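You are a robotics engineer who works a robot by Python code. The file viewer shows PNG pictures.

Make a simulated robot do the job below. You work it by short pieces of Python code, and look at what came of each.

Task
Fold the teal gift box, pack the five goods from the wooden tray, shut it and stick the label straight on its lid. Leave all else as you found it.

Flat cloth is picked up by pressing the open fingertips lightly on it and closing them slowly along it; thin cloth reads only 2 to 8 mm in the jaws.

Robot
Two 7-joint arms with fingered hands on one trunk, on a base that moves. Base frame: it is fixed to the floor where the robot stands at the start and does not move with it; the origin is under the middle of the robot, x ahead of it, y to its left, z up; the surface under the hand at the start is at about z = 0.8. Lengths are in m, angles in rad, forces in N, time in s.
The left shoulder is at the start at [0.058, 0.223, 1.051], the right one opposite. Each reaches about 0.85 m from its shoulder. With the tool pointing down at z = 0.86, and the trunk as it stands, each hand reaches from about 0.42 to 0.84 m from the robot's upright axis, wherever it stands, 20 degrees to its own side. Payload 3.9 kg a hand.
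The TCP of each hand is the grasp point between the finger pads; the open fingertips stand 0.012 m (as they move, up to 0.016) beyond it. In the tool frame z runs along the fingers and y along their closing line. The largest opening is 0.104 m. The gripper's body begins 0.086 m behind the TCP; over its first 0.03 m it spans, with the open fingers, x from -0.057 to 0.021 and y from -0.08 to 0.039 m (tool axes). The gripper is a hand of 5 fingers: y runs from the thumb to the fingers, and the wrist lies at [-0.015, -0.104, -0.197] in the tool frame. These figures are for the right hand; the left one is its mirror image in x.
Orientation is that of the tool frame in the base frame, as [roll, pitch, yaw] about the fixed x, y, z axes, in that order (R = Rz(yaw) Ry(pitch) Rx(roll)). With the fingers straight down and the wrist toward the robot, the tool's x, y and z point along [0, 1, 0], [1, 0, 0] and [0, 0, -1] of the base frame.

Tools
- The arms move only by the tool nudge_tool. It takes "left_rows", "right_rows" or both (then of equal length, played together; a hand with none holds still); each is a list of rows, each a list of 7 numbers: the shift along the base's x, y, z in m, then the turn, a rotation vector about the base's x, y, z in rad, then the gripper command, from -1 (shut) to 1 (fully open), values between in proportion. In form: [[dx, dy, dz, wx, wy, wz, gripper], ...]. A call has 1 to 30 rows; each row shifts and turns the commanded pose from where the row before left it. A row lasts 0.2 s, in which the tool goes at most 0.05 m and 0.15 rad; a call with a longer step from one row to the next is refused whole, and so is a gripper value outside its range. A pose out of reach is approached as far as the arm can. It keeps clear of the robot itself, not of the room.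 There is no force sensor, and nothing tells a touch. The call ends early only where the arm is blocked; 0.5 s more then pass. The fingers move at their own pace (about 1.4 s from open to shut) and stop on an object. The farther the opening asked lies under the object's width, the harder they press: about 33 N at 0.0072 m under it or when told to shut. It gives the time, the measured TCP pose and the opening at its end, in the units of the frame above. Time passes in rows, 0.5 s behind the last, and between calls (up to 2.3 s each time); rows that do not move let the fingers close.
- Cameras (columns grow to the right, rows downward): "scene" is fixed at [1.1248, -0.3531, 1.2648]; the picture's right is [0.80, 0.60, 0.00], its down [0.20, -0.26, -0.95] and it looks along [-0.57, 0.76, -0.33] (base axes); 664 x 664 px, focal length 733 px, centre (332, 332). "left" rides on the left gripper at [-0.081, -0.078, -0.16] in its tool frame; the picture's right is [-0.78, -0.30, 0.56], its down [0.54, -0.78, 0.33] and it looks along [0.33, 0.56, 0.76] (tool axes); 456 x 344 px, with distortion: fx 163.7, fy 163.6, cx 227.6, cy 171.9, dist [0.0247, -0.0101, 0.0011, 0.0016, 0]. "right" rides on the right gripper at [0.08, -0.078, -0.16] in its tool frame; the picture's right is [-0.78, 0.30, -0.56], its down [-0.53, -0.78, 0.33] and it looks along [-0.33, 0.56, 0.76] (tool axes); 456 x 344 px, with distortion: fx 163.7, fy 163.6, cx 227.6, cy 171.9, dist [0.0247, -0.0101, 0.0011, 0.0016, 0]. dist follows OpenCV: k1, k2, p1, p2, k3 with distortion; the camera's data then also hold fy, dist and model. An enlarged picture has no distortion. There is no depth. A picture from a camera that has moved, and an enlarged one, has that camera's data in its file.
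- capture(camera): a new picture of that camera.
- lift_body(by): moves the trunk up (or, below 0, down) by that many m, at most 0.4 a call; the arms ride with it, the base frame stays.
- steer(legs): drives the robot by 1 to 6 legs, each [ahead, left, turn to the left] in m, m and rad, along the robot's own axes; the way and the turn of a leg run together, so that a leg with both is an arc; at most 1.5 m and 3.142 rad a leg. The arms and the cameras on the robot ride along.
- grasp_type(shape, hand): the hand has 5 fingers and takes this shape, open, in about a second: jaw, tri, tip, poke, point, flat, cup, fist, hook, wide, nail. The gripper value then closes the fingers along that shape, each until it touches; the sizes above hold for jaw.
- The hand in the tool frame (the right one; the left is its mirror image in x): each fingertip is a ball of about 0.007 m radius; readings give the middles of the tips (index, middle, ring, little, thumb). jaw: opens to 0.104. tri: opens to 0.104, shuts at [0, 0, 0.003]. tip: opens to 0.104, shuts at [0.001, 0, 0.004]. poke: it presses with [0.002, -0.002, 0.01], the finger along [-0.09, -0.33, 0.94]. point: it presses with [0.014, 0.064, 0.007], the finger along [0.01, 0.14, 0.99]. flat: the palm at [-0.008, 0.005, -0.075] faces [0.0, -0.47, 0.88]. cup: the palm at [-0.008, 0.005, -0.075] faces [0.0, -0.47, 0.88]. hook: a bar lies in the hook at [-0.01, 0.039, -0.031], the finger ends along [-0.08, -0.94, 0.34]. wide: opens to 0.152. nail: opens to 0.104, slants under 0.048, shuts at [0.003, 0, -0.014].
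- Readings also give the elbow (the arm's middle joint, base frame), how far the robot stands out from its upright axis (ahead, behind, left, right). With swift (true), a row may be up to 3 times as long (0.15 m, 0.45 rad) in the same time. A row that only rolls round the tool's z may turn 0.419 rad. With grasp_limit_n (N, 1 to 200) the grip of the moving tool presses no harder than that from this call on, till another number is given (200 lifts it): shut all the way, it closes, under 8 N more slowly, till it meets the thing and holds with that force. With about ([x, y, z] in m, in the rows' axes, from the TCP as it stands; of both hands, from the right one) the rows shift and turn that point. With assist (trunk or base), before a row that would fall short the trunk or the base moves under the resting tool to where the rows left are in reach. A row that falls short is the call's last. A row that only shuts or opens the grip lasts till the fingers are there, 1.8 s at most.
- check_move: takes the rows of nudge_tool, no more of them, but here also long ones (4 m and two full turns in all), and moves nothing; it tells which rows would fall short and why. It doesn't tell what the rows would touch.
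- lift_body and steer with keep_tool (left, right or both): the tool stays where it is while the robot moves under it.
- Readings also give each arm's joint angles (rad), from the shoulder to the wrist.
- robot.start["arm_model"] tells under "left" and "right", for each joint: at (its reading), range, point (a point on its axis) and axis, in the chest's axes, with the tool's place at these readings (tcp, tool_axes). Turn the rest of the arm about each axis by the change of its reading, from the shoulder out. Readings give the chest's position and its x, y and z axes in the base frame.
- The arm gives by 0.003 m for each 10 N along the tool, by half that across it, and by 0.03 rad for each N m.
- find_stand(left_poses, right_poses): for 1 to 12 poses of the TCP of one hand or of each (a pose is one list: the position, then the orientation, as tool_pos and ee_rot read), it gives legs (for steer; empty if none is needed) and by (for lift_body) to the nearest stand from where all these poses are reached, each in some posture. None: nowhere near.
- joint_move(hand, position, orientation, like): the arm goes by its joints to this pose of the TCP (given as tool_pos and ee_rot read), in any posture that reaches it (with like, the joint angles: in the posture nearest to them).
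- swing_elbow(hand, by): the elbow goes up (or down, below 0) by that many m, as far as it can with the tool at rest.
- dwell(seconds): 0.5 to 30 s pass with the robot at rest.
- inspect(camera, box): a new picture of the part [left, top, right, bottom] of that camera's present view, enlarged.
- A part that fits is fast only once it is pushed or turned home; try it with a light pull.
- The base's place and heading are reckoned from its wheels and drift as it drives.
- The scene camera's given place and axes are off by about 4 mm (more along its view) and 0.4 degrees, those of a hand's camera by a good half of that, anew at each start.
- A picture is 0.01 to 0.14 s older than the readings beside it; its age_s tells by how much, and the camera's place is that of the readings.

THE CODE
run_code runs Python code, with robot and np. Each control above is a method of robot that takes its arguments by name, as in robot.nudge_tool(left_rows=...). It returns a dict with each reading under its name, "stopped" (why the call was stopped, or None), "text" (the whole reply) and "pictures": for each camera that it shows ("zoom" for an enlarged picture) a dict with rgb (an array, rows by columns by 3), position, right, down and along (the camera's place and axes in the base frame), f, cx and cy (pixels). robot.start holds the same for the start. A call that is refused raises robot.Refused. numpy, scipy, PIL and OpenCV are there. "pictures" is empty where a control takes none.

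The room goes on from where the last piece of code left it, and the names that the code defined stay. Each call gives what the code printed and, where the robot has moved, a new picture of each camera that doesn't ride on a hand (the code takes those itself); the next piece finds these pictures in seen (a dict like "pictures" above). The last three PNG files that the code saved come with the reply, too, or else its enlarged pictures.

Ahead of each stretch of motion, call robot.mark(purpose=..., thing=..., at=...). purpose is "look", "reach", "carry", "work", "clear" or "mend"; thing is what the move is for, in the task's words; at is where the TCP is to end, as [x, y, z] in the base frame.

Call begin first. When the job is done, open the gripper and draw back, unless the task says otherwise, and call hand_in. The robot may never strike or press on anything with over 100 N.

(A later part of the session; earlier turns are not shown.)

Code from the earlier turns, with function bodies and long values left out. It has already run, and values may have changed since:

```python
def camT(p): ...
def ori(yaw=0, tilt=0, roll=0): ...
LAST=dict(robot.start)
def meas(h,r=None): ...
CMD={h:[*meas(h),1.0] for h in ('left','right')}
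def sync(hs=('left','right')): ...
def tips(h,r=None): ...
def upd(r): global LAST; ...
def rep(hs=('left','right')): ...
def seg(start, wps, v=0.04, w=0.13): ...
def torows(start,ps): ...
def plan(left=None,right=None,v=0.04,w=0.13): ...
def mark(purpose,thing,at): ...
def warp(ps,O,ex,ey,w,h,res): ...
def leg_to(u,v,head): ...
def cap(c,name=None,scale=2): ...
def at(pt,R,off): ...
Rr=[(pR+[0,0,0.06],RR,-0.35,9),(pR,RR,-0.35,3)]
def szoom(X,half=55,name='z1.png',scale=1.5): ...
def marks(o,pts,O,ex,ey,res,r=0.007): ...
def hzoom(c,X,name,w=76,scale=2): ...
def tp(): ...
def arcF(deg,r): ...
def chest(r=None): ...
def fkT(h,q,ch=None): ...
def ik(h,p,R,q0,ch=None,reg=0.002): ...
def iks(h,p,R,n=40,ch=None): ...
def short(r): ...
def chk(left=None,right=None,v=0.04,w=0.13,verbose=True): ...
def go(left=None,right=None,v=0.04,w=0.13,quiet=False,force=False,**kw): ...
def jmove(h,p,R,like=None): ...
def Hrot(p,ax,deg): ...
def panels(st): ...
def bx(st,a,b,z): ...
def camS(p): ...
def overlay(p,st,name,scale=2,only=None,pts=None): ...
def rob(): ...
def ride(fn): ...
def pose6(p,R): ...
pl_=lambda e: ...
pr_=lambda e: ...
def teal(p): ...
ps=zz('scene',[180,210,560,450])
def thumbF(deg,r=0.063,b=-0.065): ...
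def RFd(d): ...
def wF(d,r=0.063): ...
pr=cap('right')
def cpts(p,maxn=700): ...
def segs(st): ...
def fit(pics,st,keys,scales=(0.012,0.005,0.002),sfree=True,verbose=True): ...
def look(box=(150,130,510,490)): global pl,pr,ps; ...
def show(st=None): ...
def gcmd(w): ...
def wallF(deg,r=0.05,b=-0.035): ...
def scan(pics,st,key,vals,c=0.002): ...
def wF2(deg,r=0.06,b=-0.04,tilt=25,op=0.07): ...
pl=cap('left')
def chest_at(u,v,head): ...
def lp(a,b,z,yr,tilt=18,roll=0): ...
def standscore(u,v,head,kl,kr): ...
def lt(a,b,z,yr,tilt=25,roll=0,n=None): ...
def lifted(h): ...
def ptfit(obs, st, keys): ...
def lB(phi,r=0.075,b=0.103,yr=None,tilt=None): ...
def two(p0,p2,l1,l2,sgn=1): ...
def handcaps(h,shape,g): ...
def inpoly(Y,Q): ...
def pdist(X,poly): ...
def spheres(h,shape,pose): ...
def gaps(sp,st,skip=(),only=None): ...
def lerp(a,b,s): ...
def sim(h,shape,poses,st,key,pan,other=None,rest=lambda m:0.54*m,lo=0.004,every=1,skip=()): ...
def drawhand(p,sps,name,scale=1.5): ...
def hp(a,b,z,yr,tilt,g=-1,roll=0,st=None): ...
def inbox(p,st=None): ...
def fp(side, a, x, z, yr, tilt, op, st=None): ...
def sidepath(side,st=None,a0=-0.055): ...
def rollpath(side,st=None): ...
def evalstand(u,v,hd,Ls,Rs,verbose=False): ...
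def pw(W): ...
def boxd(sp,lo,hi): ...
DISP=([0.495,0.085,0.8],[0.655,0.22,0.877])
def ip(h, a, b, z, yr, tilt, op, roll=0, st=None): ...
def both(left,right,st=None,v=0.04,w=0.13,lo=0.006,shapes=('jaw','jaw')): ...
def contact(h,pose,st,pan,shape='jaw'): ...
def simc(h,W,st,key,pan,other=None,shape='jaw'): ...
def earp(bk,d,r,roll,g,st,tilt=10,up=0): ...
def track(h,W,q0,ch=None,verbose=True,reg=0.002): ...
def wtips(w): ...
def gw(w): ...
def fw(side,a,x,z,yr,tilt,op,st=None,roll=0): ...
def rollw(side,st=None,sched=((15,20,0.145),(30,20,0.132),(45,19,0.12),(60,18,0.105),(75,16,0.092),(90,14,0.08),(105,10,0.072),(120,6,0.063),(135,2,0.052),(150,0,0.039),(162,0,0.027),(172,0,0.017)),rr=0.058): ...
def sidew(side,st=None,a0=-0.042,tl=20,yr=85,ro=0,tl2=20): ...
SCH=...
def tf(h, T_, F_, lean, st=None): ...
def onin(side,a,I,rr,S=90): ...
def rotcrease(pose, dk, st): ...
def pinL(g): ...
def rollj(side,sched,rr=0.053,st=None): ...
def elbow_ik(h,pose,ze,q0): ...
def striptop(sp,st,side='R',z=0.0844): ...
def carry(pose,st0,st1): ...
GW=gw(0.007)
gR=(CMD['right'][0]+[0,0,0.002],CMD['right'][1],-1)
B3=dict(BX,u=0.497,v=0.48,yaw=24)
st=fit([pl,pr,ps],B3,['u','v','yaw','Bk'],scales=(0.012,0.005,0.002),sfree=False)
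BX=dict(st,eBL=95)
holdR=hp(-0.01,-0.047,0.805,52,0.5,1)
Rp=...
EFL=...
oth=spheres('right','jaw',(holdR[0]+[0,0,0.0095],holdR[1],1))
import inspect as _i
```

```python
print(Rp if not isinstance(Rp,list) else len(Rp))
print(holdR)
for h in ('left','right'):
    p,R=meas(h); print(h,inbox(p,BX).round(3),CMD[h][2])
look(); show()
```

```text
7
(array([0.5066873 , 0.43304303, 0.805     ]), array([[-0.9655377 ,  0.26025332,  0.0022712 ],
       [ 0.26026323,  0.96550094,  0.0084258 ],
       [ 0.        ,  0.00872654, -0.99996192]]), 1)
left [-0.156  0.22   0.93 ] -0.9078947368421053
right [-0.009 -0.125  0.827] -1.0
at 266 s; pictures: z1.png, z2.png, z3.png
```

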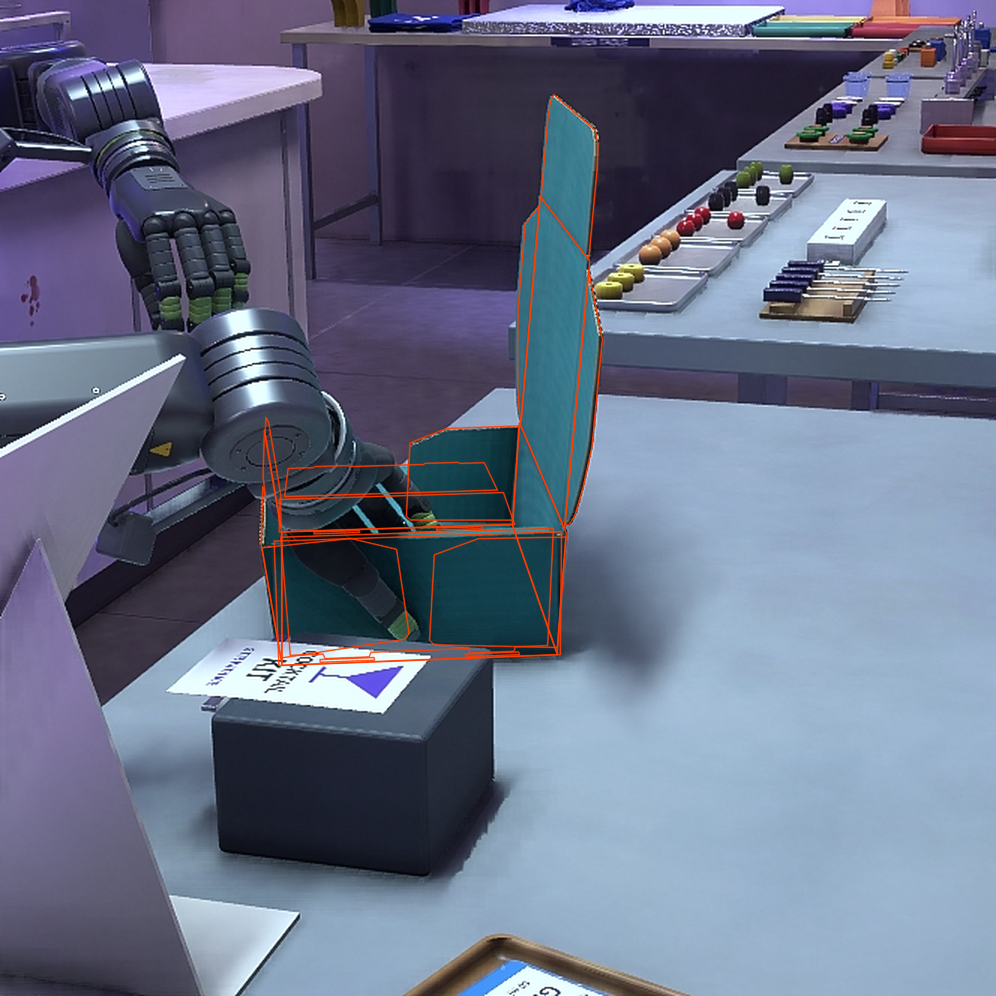

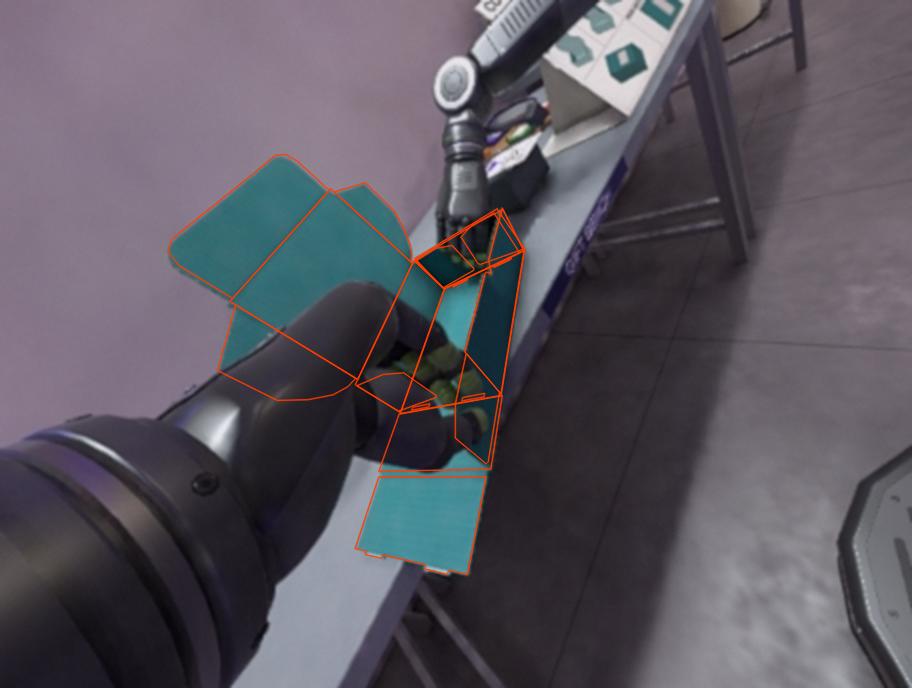

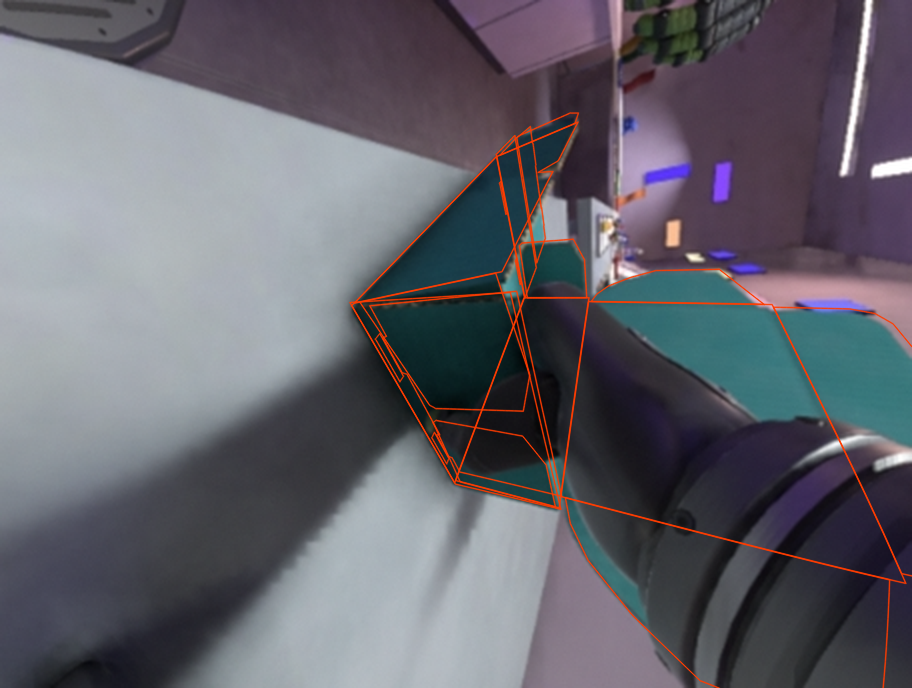

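```python
for w_ in Rp:
    print(None if w_[0] is None else inbox(w_[0],BX).round(3), w_[2:], None if w_[1] is None else w_[1][:,2].round(2))
print(chk(EFL[:1],Rp))
both(EFL[:1],Rp,shapes=('wide','jaw'),lo=0.004)
```

```text
None (-0.32692307692307687, 1) None
[-0.025 -0.126  0.87 ] (-0.23076923076923073,) [ 0.4   0.18 -0.9 ]
[-0.02  -0.115  0.905] (0.15384615384615397,) [ 0.26  0.08 -0.96]
[-0.012 -0.06   0.905] (1,) [ 0.05  0.   -1.  ]
[-0.01  -0.047  0.86 ] (1,) [ 0.    0.01 -1.  ]
[-0.01  -0.047  0.82 ] (1,) [ 0.    0.01 -1.  ]
[-0.01  -0.047  0.805] (1, 2) [ 0.    0.01 -1.  ]
14 rows; every row is in reach
True
0 hands 292 {'l': {}, 'r': {'inR': (2, 'palm')}} 
1 hands 284 {'l': {}, 'r': {}} 
2 hands 279 {'l': {}, 'r': {}} 
3 hands 275 {'l': {}, 'r': {}} 
4 hands 271 {'l': {}, 'r': {}} 
5 hands 257 {'l': {}, 'r': {}} 
6 hands 244 {'l': {}, 'r': {}} 
7 hands 233 {'l': {}, 'r': {}} 
8 hands 224 {'l': {}, 'r': {}} 
9 hands 222 {'l': {}, 'r': {}} 
10 hands 222 {'l': {}, 'r': {}} 
11 hands 224 {'l': {}, 'r': {}} 
12 hands 224 {'l': {}, 'r': {'base': (-2, 'tt'), 'table': (1, 'tt')}} 
13 hands 224 {'l': {}, 'r': {'base': (-9, 'tt'), 'table': (-7, 'tt')}}
at 266 s; pictures: scene
```

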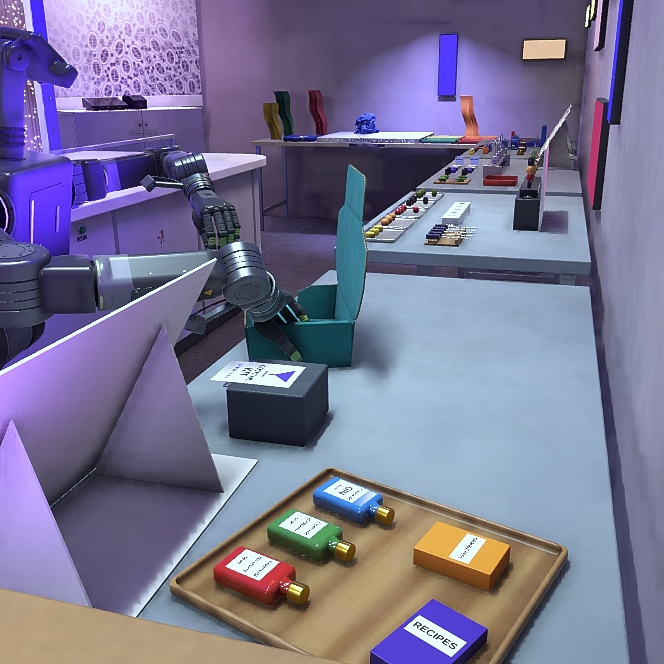

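```python
mark('reach','front-left ear of the teal gift box',EFL[0][0])
go(EFL[:1],Rp,grasp_limit_n=200)
look(); BX=fit([pl,pr,ps],BX,['u','v','yaw','F','Bk']); show()
print([np.round(LAST[k],2) for k in LAST if 'joint' in k])
```

```text
t 269.7 stopped: None
left pos [0.2788 0.6093 0.8458] err mm [-0.8 -1.4  0.8] rot err [-0.001  0.003 -0.002] w 0.0071 elbow [-0.03  0.98  1.02] q [ 1.56  1.09 -1.64  2.24  1.25 -0.37  0.13]
right pos [0.5086 0.4328 0.8127] err mm [ 1.9 -0.2  7.7] rot err [ 0.014 -0.014  0.001] w 0.1014 elbow [0.3  0.09 1.05] q [ 1.73  0.76 -1.72  1.44  1.9  -0.81 -0.51]
{'u': 0.4899, 'v': 0.4753, 'yaw': 17.9, 'F': 85.6, 'Bk': 85.5} inliers [0.58, 0.58, 0.49] scene off [  3.1   2.6 -10. ]
[array([ 1.56,  1.09, -1.64,  2.24,  1.25, -0.37,  0.13]), array([ 1.73,  0.76, -1.72,  1.44,  1.9 , -0.81, -0.51]), array([ 3.49, -1.4 ]), array([0., 0.])]
at 270 s; pictures: scene, z1.png, z2.png, z3.png
```

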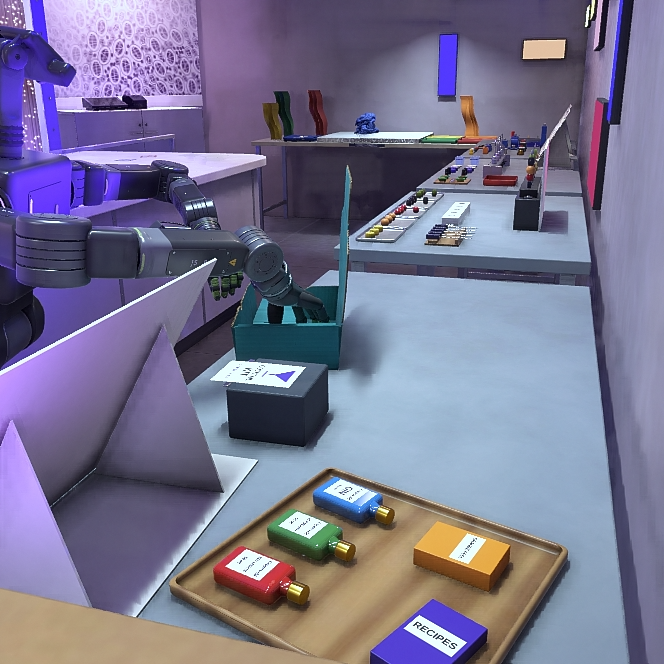

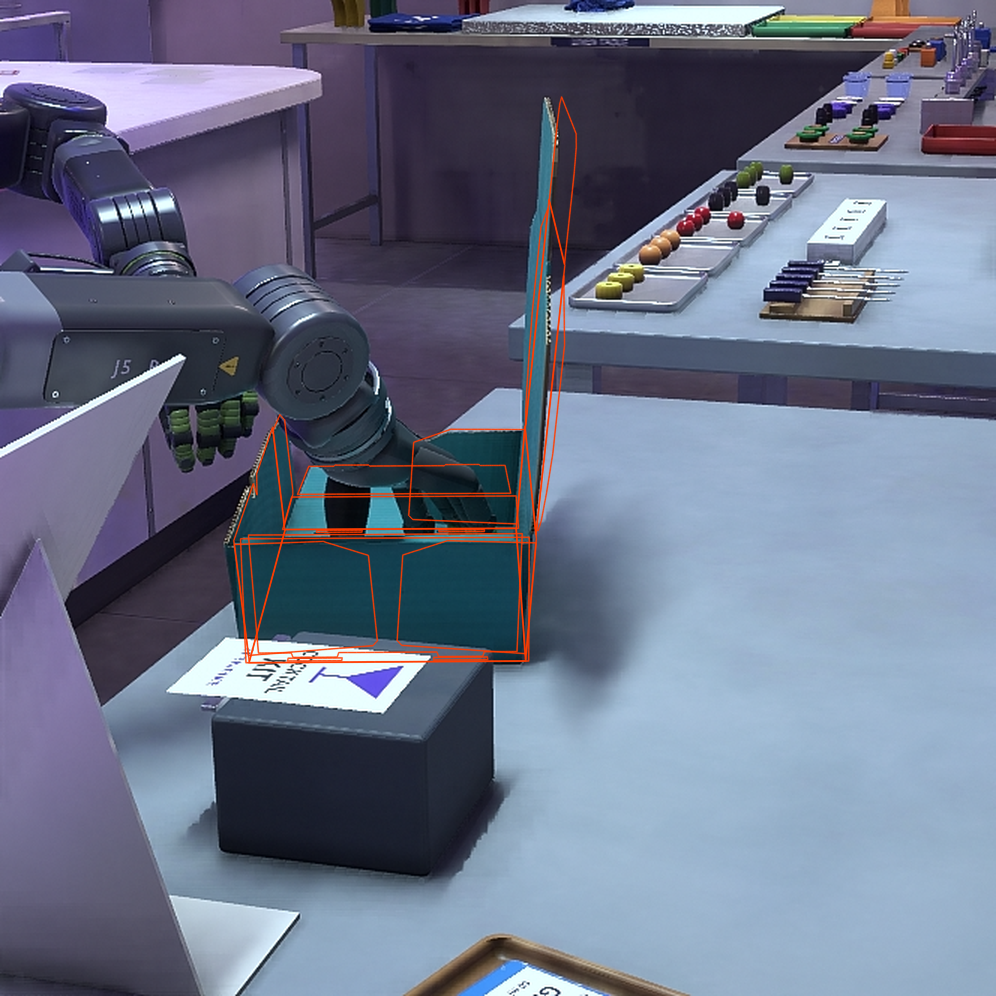

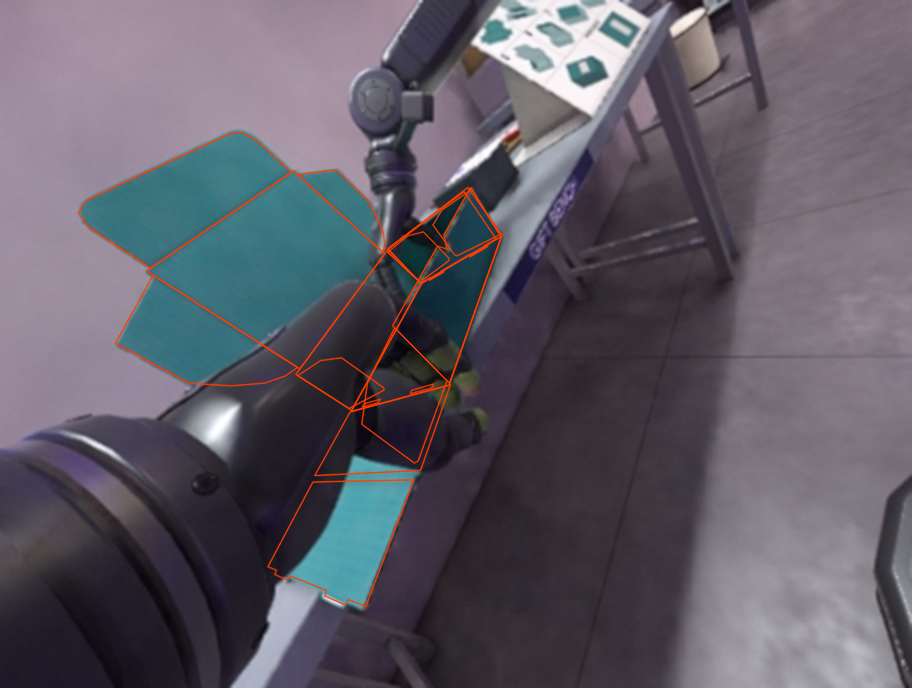

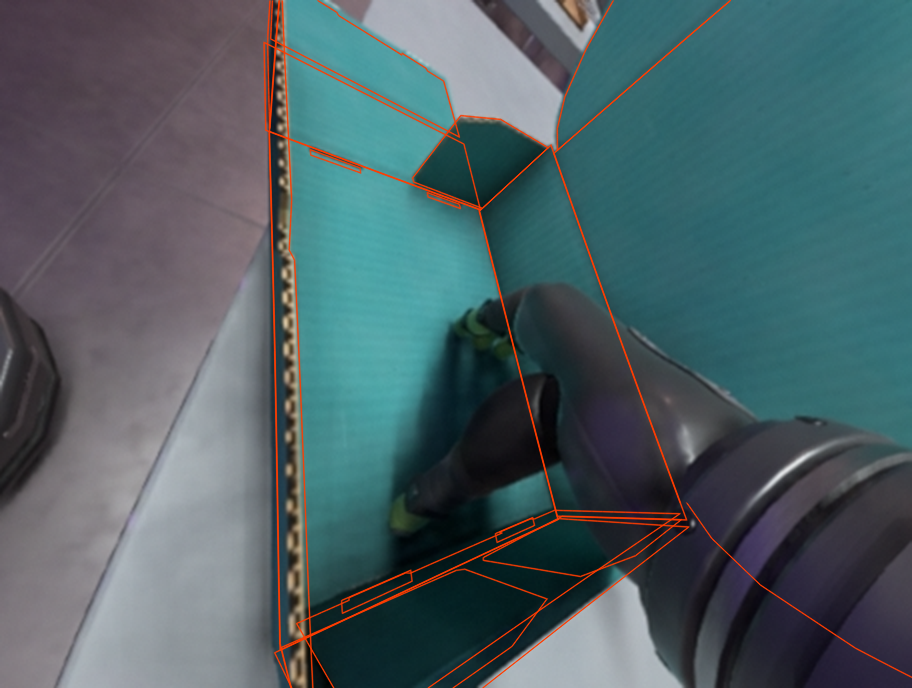

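```python
OLD=dict(BX); OLD.update(u=0.49759853703806656,v=0.4802277174511413,yaw=22.914318044113493)
B1=fit([pl,pr,ps],BX,['u','v','yaw','F','Bk'],sfree=False)
B2=fit([pl,pr],B1,['u','v','yaw','F','Bk'],sfree=False)
B3=fit([ps],B1,['u','yaw','F','Bk'],sfree=False)
show(B1)
```

```text
{'u': 0.4885, 'v': 0.4756, 'yaw': 17.7, 'F': 85.9, 'Bk': 85.5} inliers [0.59, 0.6, 0.46] scene off [ 0.2  0.  -0.1]
{'u': 0.4889, 'v': 0.475, 'yaw': 17.8, 'F': 85.8, 'Bk': 85.0} inliers [0.61, 0.58] scene off [0. 0. 0.]
{'u': 0.492, 'yaw': 17.7, 'F': 82.8, 'Bk': 88.1} inliers [0.58] scene off [-0.  -0.  -0.1]
at 270 s; pictures: z1.png, z2.png, z3.png
```

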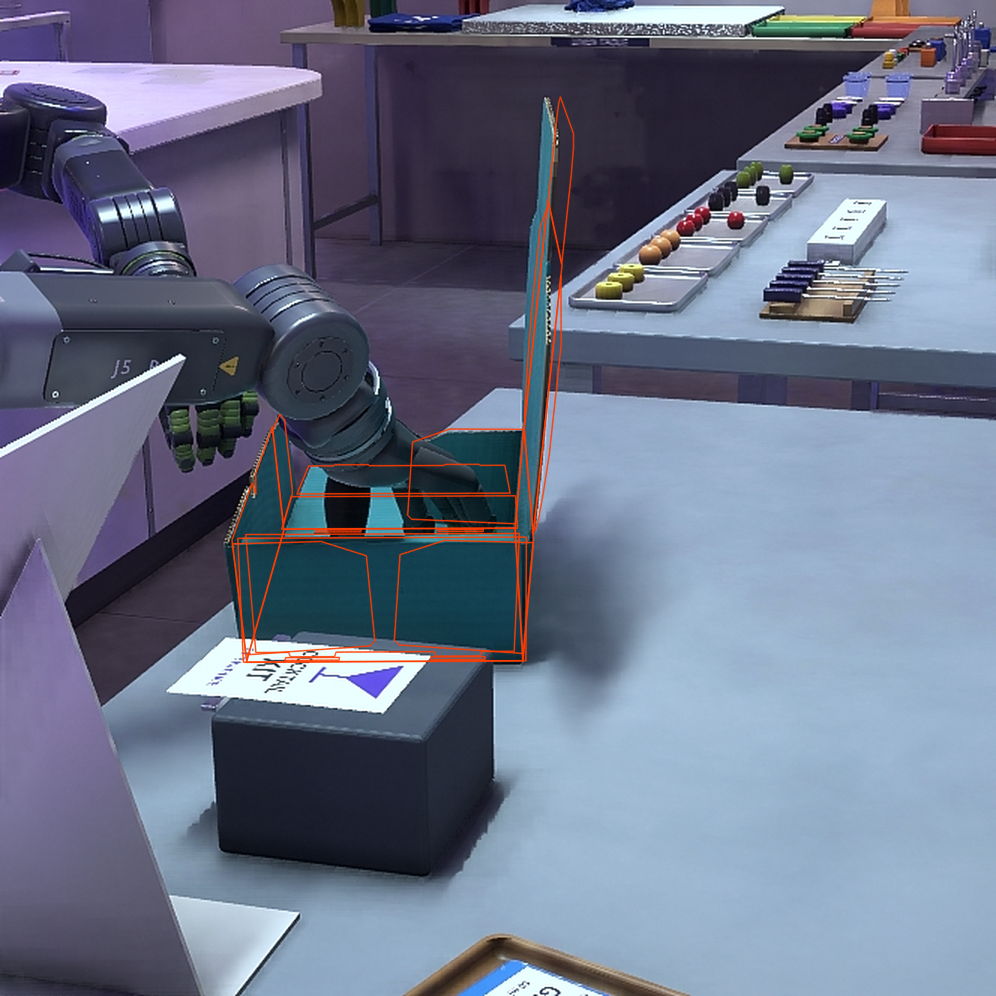

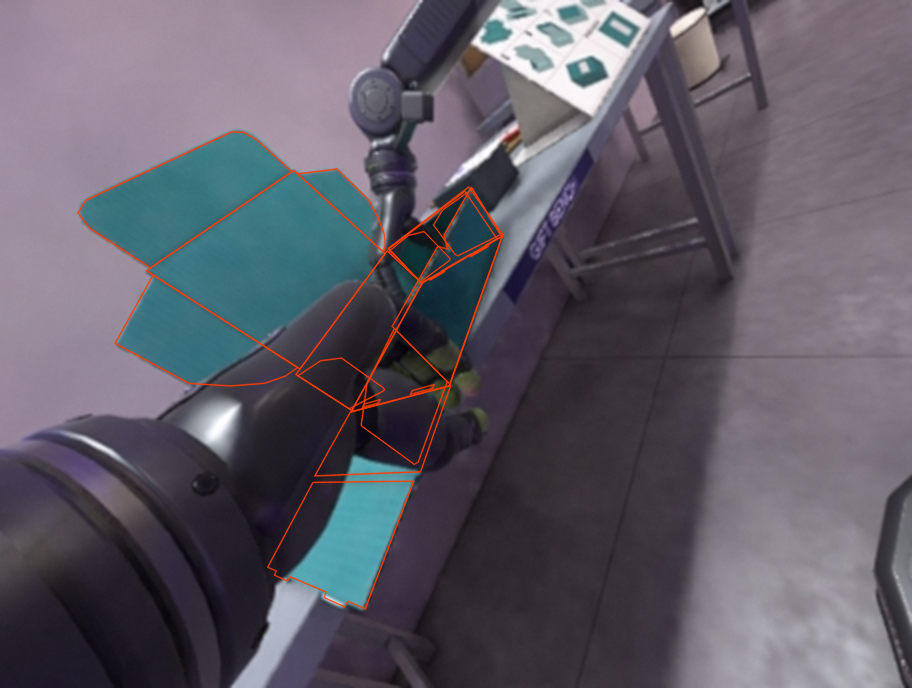

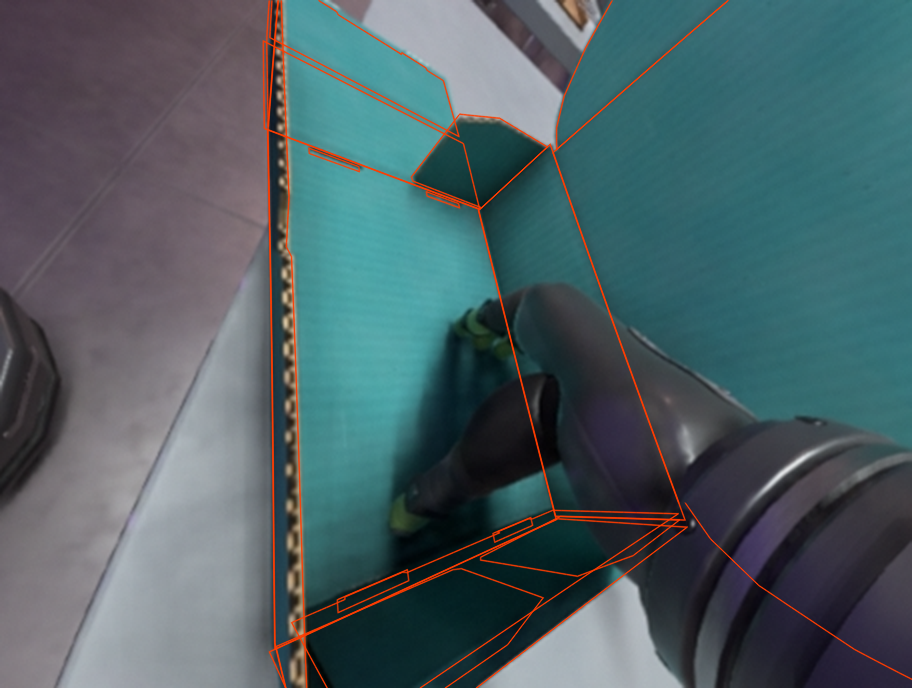

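```python
BX=dict(B1); BX.update(u=0.4895,v=0.4753,yaw=17.8,F=85,Bk=86)
E2=[carry(w_,OLD,BX) for w_ in EFL]
print(inbox(meas('left')[0],BX).round(3))
oth=spheres('right','jaw',(*meas('right'),1))
s=sim('left','wide',[tuple(CMD['left'])]+E2[1:],BX,'eFL',['eFL'] if 'eFL' in panels(BX) else None,other=oth)
print(list(panels(BX)))
qk=[k for k in LAST if 'joint' in k]; print(qk)
track('left',E2[1:],LAST[qk[0]])
```

```text
[-0.16   0.192  0.846]
Traceback (most recent call last):
  File "code139", line 5, in <module>
    s=sim('left','wide',[tuple(CMD['left'])]+E2[1:],BX,'eFL',['eFL'] if 'eFL' in panels(BX) else None,other=oth)
  File "code61", line 33, in sim
    G=gaps(sp,st,skip=tuple(pan)+tuple(skip)); bad={k:(round(v[0]*1000),str(v[1])) for k,v in G.items() if v[0]<lo}
                      ~~~~~^^^^^
TypeError: 'NoneType' object is not iterable
at 270 s; pictures: none, as the robot has not moved
```

```python
print(list(panels(BX)))
qk=[k for k in LAST if 'joint' in k]; print(qk)
nm=[n for n in panels(BX) if 'FL' in n]; print(nm)
s=sim('left','wide',[tuple(CMD['left'])]+E2[1:],BX,'eFL',nm,other=oth)
track('left',E2[1:],LAST[qk[0]])
```

```text
['base', 'front', 'back', 'lid', 'tuck', 'earFL', 'earBL', 'dustL', 'outL', 'inL', 'slotL1', 'slotL-1', 'earFR', 'earBR', 'dustR', 'outR', 'inR', 'slotR1', 'slotR-1']
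['left_joint angles', 'right_joint angles', "right joints allow a turn about the tool's z of", "left joints allow a turn about the tool's z of"]
['earFL']
0 eFL 0 t3 19 {}
1 eFL 6 f3 0 {}
2 eFL 32 f3 1 {}
3 eFL 56 f3 1 {}
4 eFL 80 f1 1 {}
5 eFL 102 f0 1 {}
6 eFL 122 f0 1 {'earBL': (-9, 'f3')}
7 eFL 140 f0 2 {}
8 eFL 154 f0 1 {}
9 eFL 164 f0 2 {}
[ 1.38  1.01 -1.45  2.05  1.78 -0.46 -0.52] 0.0 elbow [-0.01  0.96  0.99]
[ 1.36  0.96 -1.41  1.95  1.88 -0.52 -0.64] 0.0 elbow [0.   0.96 0.99]
[ 1.35  0.88 -1.36  1.82  1.97 -0.6  -0.76] 0.0 elbow [0.03 0.94 0.98]
[ 1.35  0.79 -1.33  1.68  2.03 -0.67 -0.85] 0.0 elbow [0.05 0.93 0.97]
[ 1.36  0.69 -1.31  1.55  2.06 -0.74 -0.92] 0.0 elbow [0.08 0.91 0.97]
[ 1.37  0.6  -1.3   1.44  2.09 -0.8  -0.98] 0.0 elbow [0.1  0.89 0.96]
[ 1.38  0.53 -1.3   1.39  2.1  -0.83 -1.01] 0.0 elbow [0.11 0.88 0.96]
[ 1.38  0.5  -1.3   1.4   2.1  -0.83 -1.01] 0.0 elbow [0.12 0.87 0.96]
[ 1.38  0.51 -1.32  1.43  2.08 -0.8  -0.98] 0.0 elbow [0.12 0.87 0.96]
at 270 s; pictures: none, as the robot has not moved
```

```python
mark('work','front-left ear of the teal gift box',E2[-1][0])
go(left=E2[1:],v=0.032)
rep(['right'])
look()
a=scan([pl,pr,ps],BX,'eFL',np.arange(100,181,2))
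BX['eFL']=a
B1=fit([pl,pr],BX,['u','v','yaw','F'],sfree=False); show(B1)
```

```text
t 272.3 stopped: None
left pos [0.4152 0.5332 0.8261] err mm [-0.9 -0.4  1.1] rot err [0.    0.002 0.   ] w 0.0061 elbow [0.12 0.88 0.98] q [ 1.47  0.52 -1.45  1.45  2.19 -0.73 -1.01]
t 272.3 stopped: None
right pos [0.5094 0.4333 0.8116] err mm [2.7 0.3 6.6] rot err [ 0.014 -0.01  -0.008] w 0.098 elbow [0.3  0.09 1.05] q [ 1.74  0.76 -1.72  1.44  1.89 -0.81 -0.49]
eFL [(142.0, 33), (154.0, 12), (122.0, 10)] all 142
{'u': 0.4914, 'v': 0.4819, 'yaw': 16.6, 'F': 84.0} inliers [0.69, 0.5] scene off [0. 0. 0.]
at 273 s; pictures: scene, z1.png, z2.png, z3.png
```

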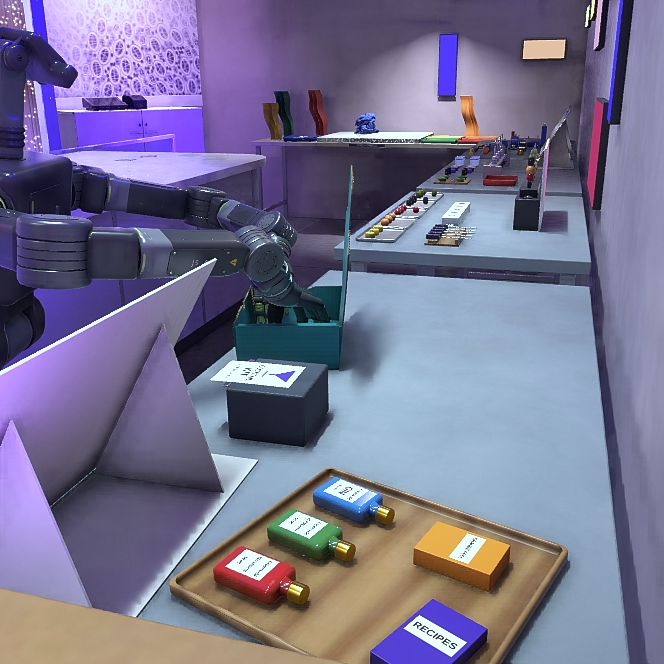

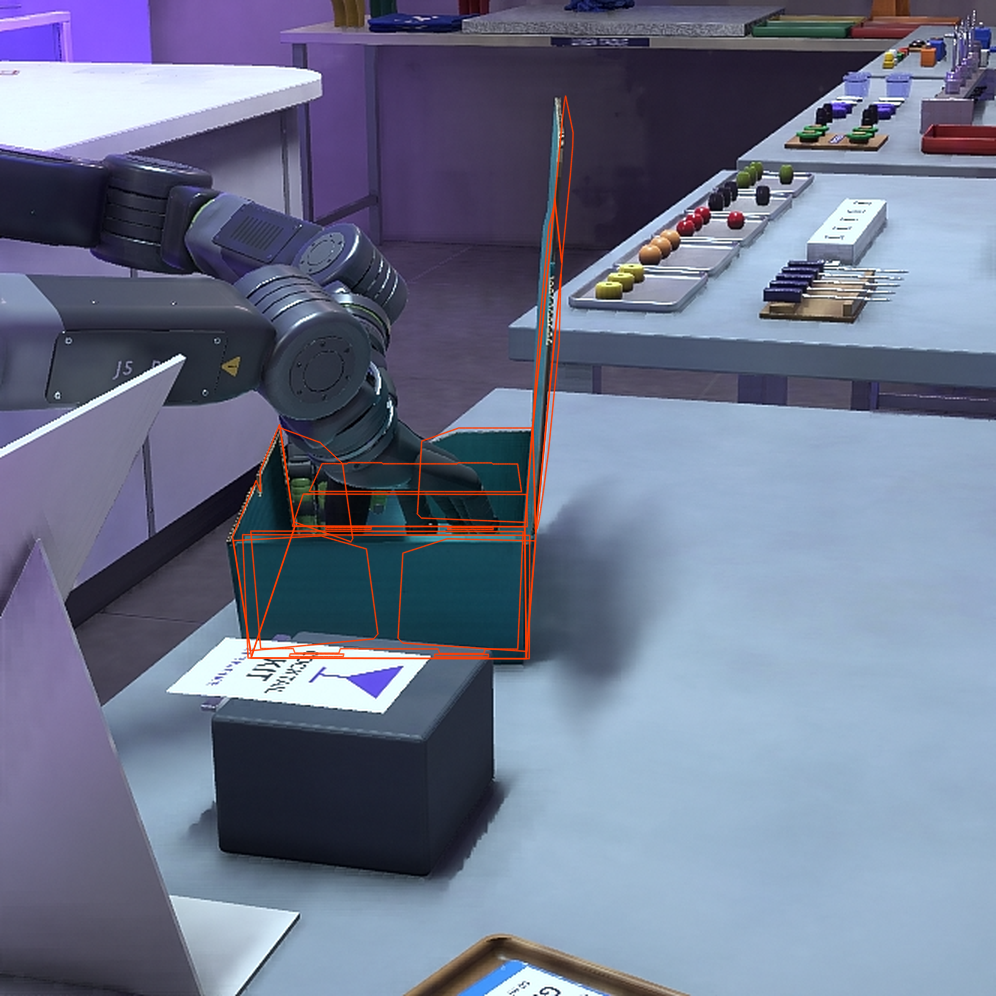

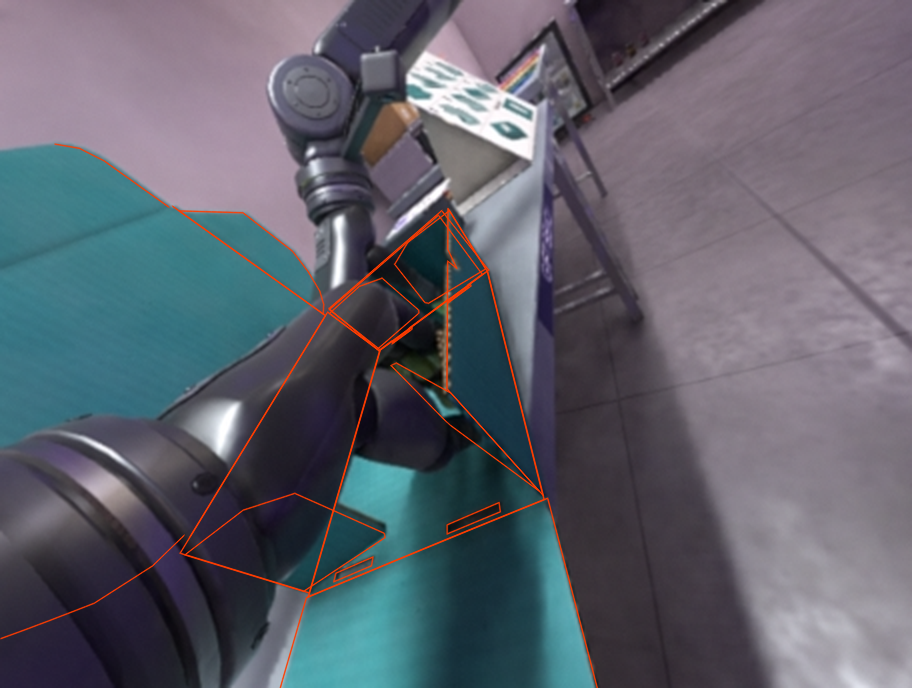

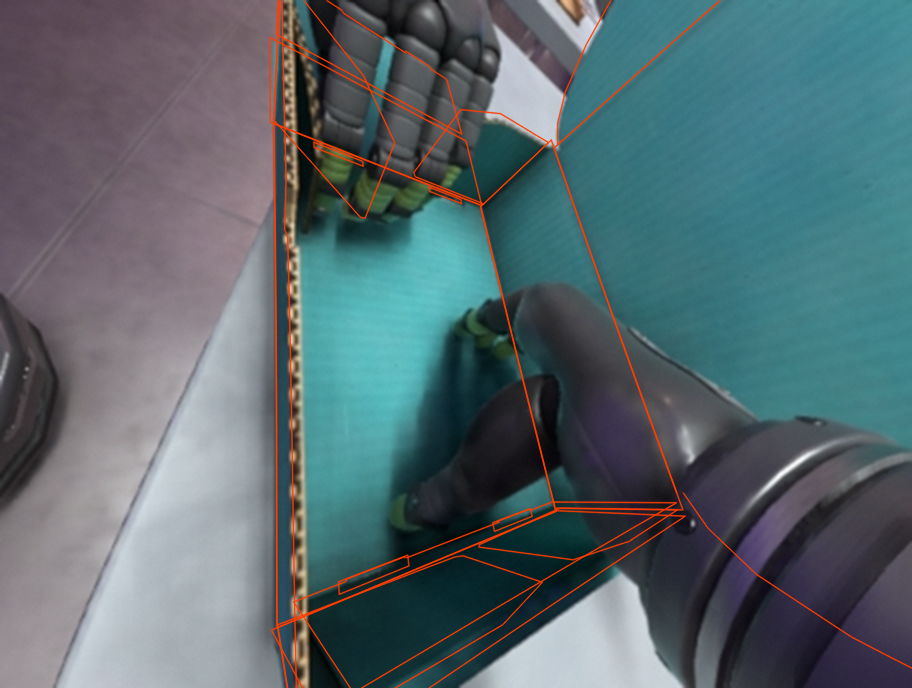

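```python
BX=dict(B1); BX['eFL']=165
z=hzoom('right',bx(BX,-0.07,0.09,0.84),'z1.png',80)
overlay(z,BX,'z2.png',1)
overlay(pr,BX,'z3.png')
```

```text
at 275 s; pictures: z1.png, z2.png, z3.png
```

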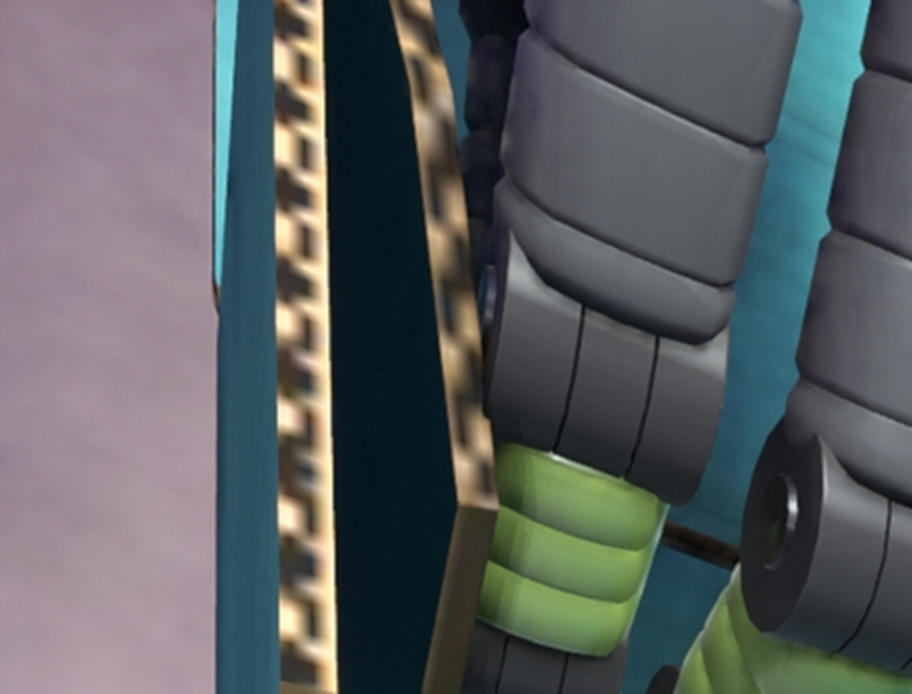

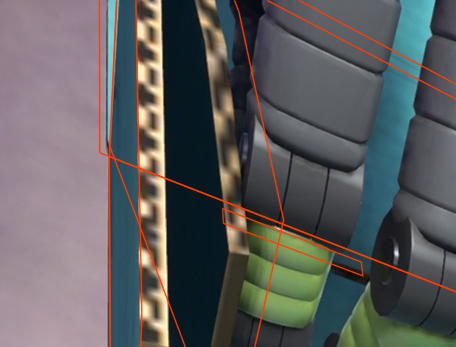

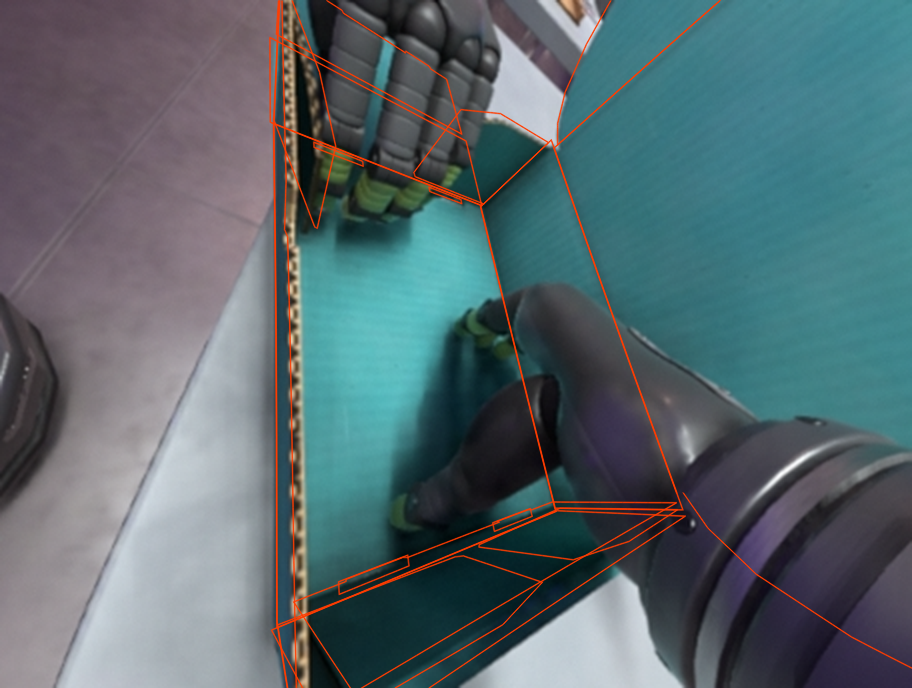

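```python
BX['eFL']=92
print(BX)
for a0,yr,tl,ro in ((-0.05,94,18,-12),(-0.05,94,18,12),(-0.06,94,18,12),(-0.062,90,18,0)):
    W=sidew('L',a0=a0,yr=yr,tl=tl,ro=ro)
    print('---',a0,yr,tl,ro)
    sim('left','wide',W[:9],BX,'SL',['outL','inL'],lo=0.012)
```

```text
{'u': np.float64(0.49137964428333497), 'v': np.float64(0.4818516473364535), 'yaw': np.float64(16.62263224361223), 'F': np.float64(83.96650637952227), 'eFL': 92, 'eFR': 90, 'Bk': 86, 'Lid': -1, 'DL': 0, 'eBL': 95, 'eBR': 90, 'SR': 90, 'IR': 180}
--- -0.05 94 18 -12
0 SL 0 t2 36 {}
1 SL 0 f1 18 {'table': (-6, 'f3')}
2 SL 0 f1 15 {'table': (-11, 'palm')}
3 SL 2 f1 2 {'table': (-14, 'palm')}
4 SL 12 f1 2 {'table': (-7, 't3')}
5 SL 22 f1 4 {'table': (11, 't2')}
6 SL 30 f1 0 {}
7 SL 42 f1 4 {}
8 SL 52 f1 0 {}
--- -0.05 94 18 12
0 SL 0 t1 38 {}
1 SL 0 f1 19 {'table': (5, 't3')}
2 SL 0 f1 16 {'table': (-2, 't3')}
3 SL 2 f3 1 {'table': (-7, 't3')}
4 SL 12 f3 3 {'table': (0, 't2')}
5 SL 20 f1 1 {}
6 SL 30 f1 1 {}
7 SL 42 f2 4 {}
8 SL 52 f1 0 {}
--- -0.06 94 18 12
0 SL 0 t1 38 {}
1 SL 0 f1 19 {}
2 SL 0 t3 15 {'table': (7, 't3')}
3 SL 4 f3 4 {'table': (1, 't3')}
4 SL 12 f3 1 {'table': (8, 't3')}
5 SL 22 f3 5 {}
6 SL 30 f1 1 {}
7 SL 42 f2 4 {}
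8 SL 52 f1 0 {}
--- -0.062 90 18 0
0 SL 0 t1 38 {}
1 SL 0 f1 19 {}
2 SL 0 f1 15 {'table': (5, 't3')}
3 SL 2 f1 3 {'table': (-1, 't3')}
4 SL 12 f1 3 {'table': (2, 't3')}
5 SL 20 f1 1 {}
6 SL 30 f1 1 {}
7 SL 42 f1 4 {}
8 SL 52 f1 0 {}
at 275 s; pictures: none, as the robot has not moved
```

```python
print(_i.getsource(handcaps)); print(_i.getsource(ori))
N,X,Rr=spheres('left','wide',sidew('L',a0=-0.062,yr=90,tl=18,ro=0)[3])
for n in sorted(set(N)):
    m=np.array([x==n for x in N]); q=np.array([inbox(x,BX) for x in X[m]]); print(n,q[0].round(3),q[-1].round(3),Rr[m].max().round(3))
```

```text
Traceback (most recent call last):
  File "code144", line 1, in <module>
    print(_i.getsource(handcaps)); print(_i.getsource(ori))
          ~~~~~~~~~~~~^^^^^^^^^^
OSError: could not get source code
at 275 s; pictures: none, as the robot has not moved
```

```python
N,X,Rr=spheres('left','wide',sidew('L',a0=-0.062,yr=90,tl=18,ro=0)[3])
for n in sorted(set(N)):
    m=np.array([x==n for x in N]); q=np.array([inbox(x,BX) for x in X[m]]); print(n,q[0].round(3),q[-1].round(3),Rr[m].max().round(3))
```

```text
cam [-0.162  0.478  0.86 ] [-0.154  0.475  0.858] 0.024
f0 [-0.086  0.344  0.811] [-0.08   0.277  0.778] 0.01
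f1 [-0.066  0.342  0.814] [-0.062  0.275  0.777] 0.01
f2 [-0.048  0.344  0.81 ] [-0.046  0.277  0.778] 0.01
f3 [-0.031  0.348  0.804] [-0.029  0.293  0.787] 0.01
flange [-0.059  0.436  0.834] [-0.059  0.469  0.856] 0.036
palm [-0.086  0.344  0.811] [-0.042  0.417  0.826] 0.014
t0 [-0.08   0.277  0.778] [-0.08   0.267  0.763] 0.007
t1 [-0.062  0.275  0.777] [-0.062  0.268  0.76 ] 0.007
t2 [-0.046  0.277  0.778] [-0.046  0.269  0.762] 0.007
t3 [-0.029  0.293  0.787] [-0.029  0.281  0.778] 0.007
th [-0.076  0.426  0.77 ] [-0.074  0.424  0.736] 0.01
thenar [-0.078  0.399  0.803] [-0.076  0.418  0.78 ] 0.017
tt [-0.074  0.424  0.736] [-0.074  0.427  0.711] 0.008
wrist [-0.059  0.501  0.878] [-0.059  0.501  0.878] 0.055
at 275 s; pictures: none, as the robot has not moved
```

```python
W=sidew('L',a0=-0.066,yr=90,tl=18,ro=5)
oth=spheres('right','jaw',(*meas('right'),1))
s=sim('left','wide',W,BX,'SL',['outL','inL'],lo=0.012,other=oth)
EX=[hp(-0.035,0.080,0.85,-90,25,GW),hp(-0.028,0.09,0.895,-90,24,GW),hp(-0.035,0.15,0.915,-90,20,gw(0.06)),hp(-0.055,0.29,0.90,-90,16,gw(0.14))]
print(inbox(W[0][0],BX).round(3),inbox(W[1][0],BX).round(3))
both(EX+W[:3],None,shapes=('wide','jaw'),lo=0.008)
Q=track('left',EX+W+rollw('L',sched=SCH,rr=0.055),LAST['left_joint angles'])
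print(SCH)
```

```text
0 SL 0 t1 38 {}
1 SL 0 f1 20 {}
2 SL 0 f1 17 {'table': (11, 't3')}
3 SL 2 f3 2 {'table': (5, 't3')}
4 SL 12 f1 3 {'table': (8, 't3')}
5 SL 20 f1 1 {}
6 SL 30 f1 1 {}
7 SL 42 f1 4 {}
8 SL 52 f1 0 {}
9 SL 64 t0 5 {}
10 SL 74 t0 3 {}
11 SL 84 t0 3 {}
12 SL 90 t0 1 {}
[-0.077  0.405  0.798] [-0.077  0.388  0.739]
0 hands 62 {'l': {'earFL': (-11, 'th')}} 
1 hands 71 {'l': {'earFL': (-3, 'th')}} 
2 hands 78 {'l': {}} 
3 hands 100 {'l': {}} 
4 hands 122 {'l': {}} 
5 hands 148 {'l': {}} 
6 hands 173 {'l': {}} 
7 hands 200 {'l': {}} 
8 hands 228 {'l': {}} 
9 hands 250 {'l': {}} 
10 hands 271 {'l': {}} 
11 hands 296 {'l': {}} 
12 hands 323 {'l': {}} 
13 hands 316 {'l': {}} 
14 hands 312 {'l': {}} 
15 hands 291 {'l': {}} 
[ 1.5   0.49 -1.4   1.34  2.25 -0.85 -1.07] 0.0 elbow [0.13 0.87 0.99]
[ 1.59  0.5  -1.39  1.33  2.26 -0.91 -1.01] 0.0 elbow [0.13 0.87 1.01]
[ 1.65  0.63 -1.4   1.4   2.26 -1.01 -0.98] 0.0 elbow [0.11 0.9  1.03]
[ 1.63  0.92 -1.38  1.45  2.31 -1.2  -1.14] 0.0 elbow [0.03 0.95 1.03]
[ 1.41  1.13 -1.39  1.41  2.37 -1.18 -1.55] 0.0 elbow [-0.04  0.98  1.01]
[ 1.27  1.07 -1.39  1.34  2.43 -1.1  -1.68] 0.0 elbow [-0.03  0.97  0.98]
[ 1.24  1.02 -1.4   1.36  2.41 -1.03 -1.68] 0.0 elbow [-0.02  0.96  0.97]
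[ 1.26  1.01 -1.41  1.41  2.39 -0.99 -1.63] 0.0 elbow [-0.02  0.96  0.97]
[ 1.31  1.04 -1.41  1.46  2.38 -1.   -1.56] 0.0 elbow [-0.02  0.97  0.98]
[ 1.36  1.05 -1.4   1.49  2.37 -1.03 -1.49] 0.0 elbow [-0.02  0.97  0.99]
[ 1.42  1.06 -1.4   1.52  2.37 -1.06 -1.42] 0.0 elbow [-0.02  0.97  1.  ]
[ 1.48  1.02 -1.39  1.5   2.37 -1.1  -1.34] 0.0 elbow [-0.01  0.97  1.01]
[ 1.53  0.96 -1.39  1.47  2.36 -1.12 -1.28] 0.0 elbow [0.01 0.96 1.02]
[ 1.59  0.83 -1.39  1.3   2.37 -1.18 -1.26] 0.0 elbow [0.05 0.94 1.02]
[ 1.61  0.77 -1.39  1.27  2.37 -1.18 -1.22] 0.0 elbow [0.07 0.93 1.03]
[ 1.63  0.72 -1.4   1.26  2.36 -1.16 -1.18] 0.0 elbow [0.08 0.92 1.03]
[ 1.64  0.69 -1.41  1.27  2.35 -1.13 -1.15] 0.0 elbow [0.09 0.92 1.03]
[ 1.66  0.66 -1.41  1.27  2.34 -1.11 -1.11] 0.0 elbow [0.1  0.91 1.04]
[ 1.68  0.62 -1.42  1.27  2.33 -1.08 -1.08] 0.0 elbow [0.11 0.9  1.04]
[ 1.69  0.57 -1.44  1.26  2.31 -1.06 -1.04] 0.0 elbow [0.12 0.89 1.04]
[ 1.7   0.53 -1.45  1.25  2.29 -1.04 -1.02] 0.0 elbow [0.13 0.88 1.04]
[ 1.72  0.49 -1.48  1.24  2.26 -1.03 -0.99] 0.0 elbow [0.14 0.87 1.05]
[ 1.72  0.46 -1.51  1.23  2.23 -1.02 -0.96] 0.0 elbow [0.15 0.86 1.05]
[ 1.73  0.44 -1.53  1.22  2.21 -1.02 -0.95] 0.0 elbow [0.15 0.85 1.05]
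[ 1.74  0.41 -1.56  1.21  2.18 -1.02 -0.92] 0.0 elbow [0.16 0.85 1.05]
[ 1.75  0.39 -1.59  1.2   2.15 -1.03 -0.9 ] 0.0 elbow [0.16 0.84 1.06]
[ 1.76  0.36 -1.63  1.18  2.12 -1.04 -0.88] 0.0 elbow [0.17 0.83 1.06]
[ 1.76  0.35 -1.65  1.18  2.1  -1.05 -0.87] 0.0 elbow [0.17 0.83 1.06]
[ 1.75  0.36 -1.66  1.18  2.1  -1.04 -0.88] 0.0 elbow [0.16 0.84 1.06]
[ 1.74  0.37 -1.66  1.19  2.1  -1.04 -0.89] 0.0 elbow [0.16 0.84 1.05]
((15, 20, 0.14), (30, 20, 0.122), (45, 19, 0.102), (57, 18, 0.086), (68, 16, 0.074), (80, 14, 0.066), (92, 12, 0.061), (105, 9, 0.057), (120, 6, 0.052), (135, 2, 0.044), (150, 0, 0.033), (162, 0, 0.023), (172, 0, 0.014))
at 275 s; pictures: none, as the robot has not moved
```

```python
print([np.round(j['range'],2).tolist() for j in robot.start['arm_model']['left']['joints']] if 'joints' in robot.start['arm_model']['left'] else robot.start['arm_model']['left'].keys())
print(chk(EX+W[:4]))
mark('reach','left side wall of the teal gift box',W[1][0])
go(left=EX+W[:2],v=0.04)
look()
BX['eFL']=scan([pl,pr,ps],BX,'eFL',np.arange(70,125,1)); BX['eBL']=scan([pl,pr,ps],BX,'eBL',np.arange(70,125,1))
B1=fit([pl,pr],BX,['u','v','yaw','F','Bk'],sfree=False); show(B1)
```

```text
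dict_keys(['at', 'range', 'point', 'axis', 'slides', 'tcp', 'tool_axes'])
17 rows; every row is in reach
True
t 281.5 stopped: None
left pos [0.3083 0.8303 0.7388] err mm [ 1.8 -1.6 -0. ] rot err [ 0.001  0.003 -0.002] w 0.1517 elbow [-0.03  0.97  0.97] q [ 1.26  1.06 -1.36  1.35  2.4  -1.1  -1.66]
eFL [(76.0, 5), (110.0, 14), (87.0, 2)] all 109
eBL [(112.0, 4), (105.0, 8), (108.0, 1)] all 105
{'u': 0.492, 'v': 0.4779, 'yaw': 16.7, 'F': 85.8, 'Bk': 85.4} inliers [0.82, 0.58] scene off [0. 0. 0.]
at 282 s; pictures: scene, z1.png, z2.png, z3.png
```

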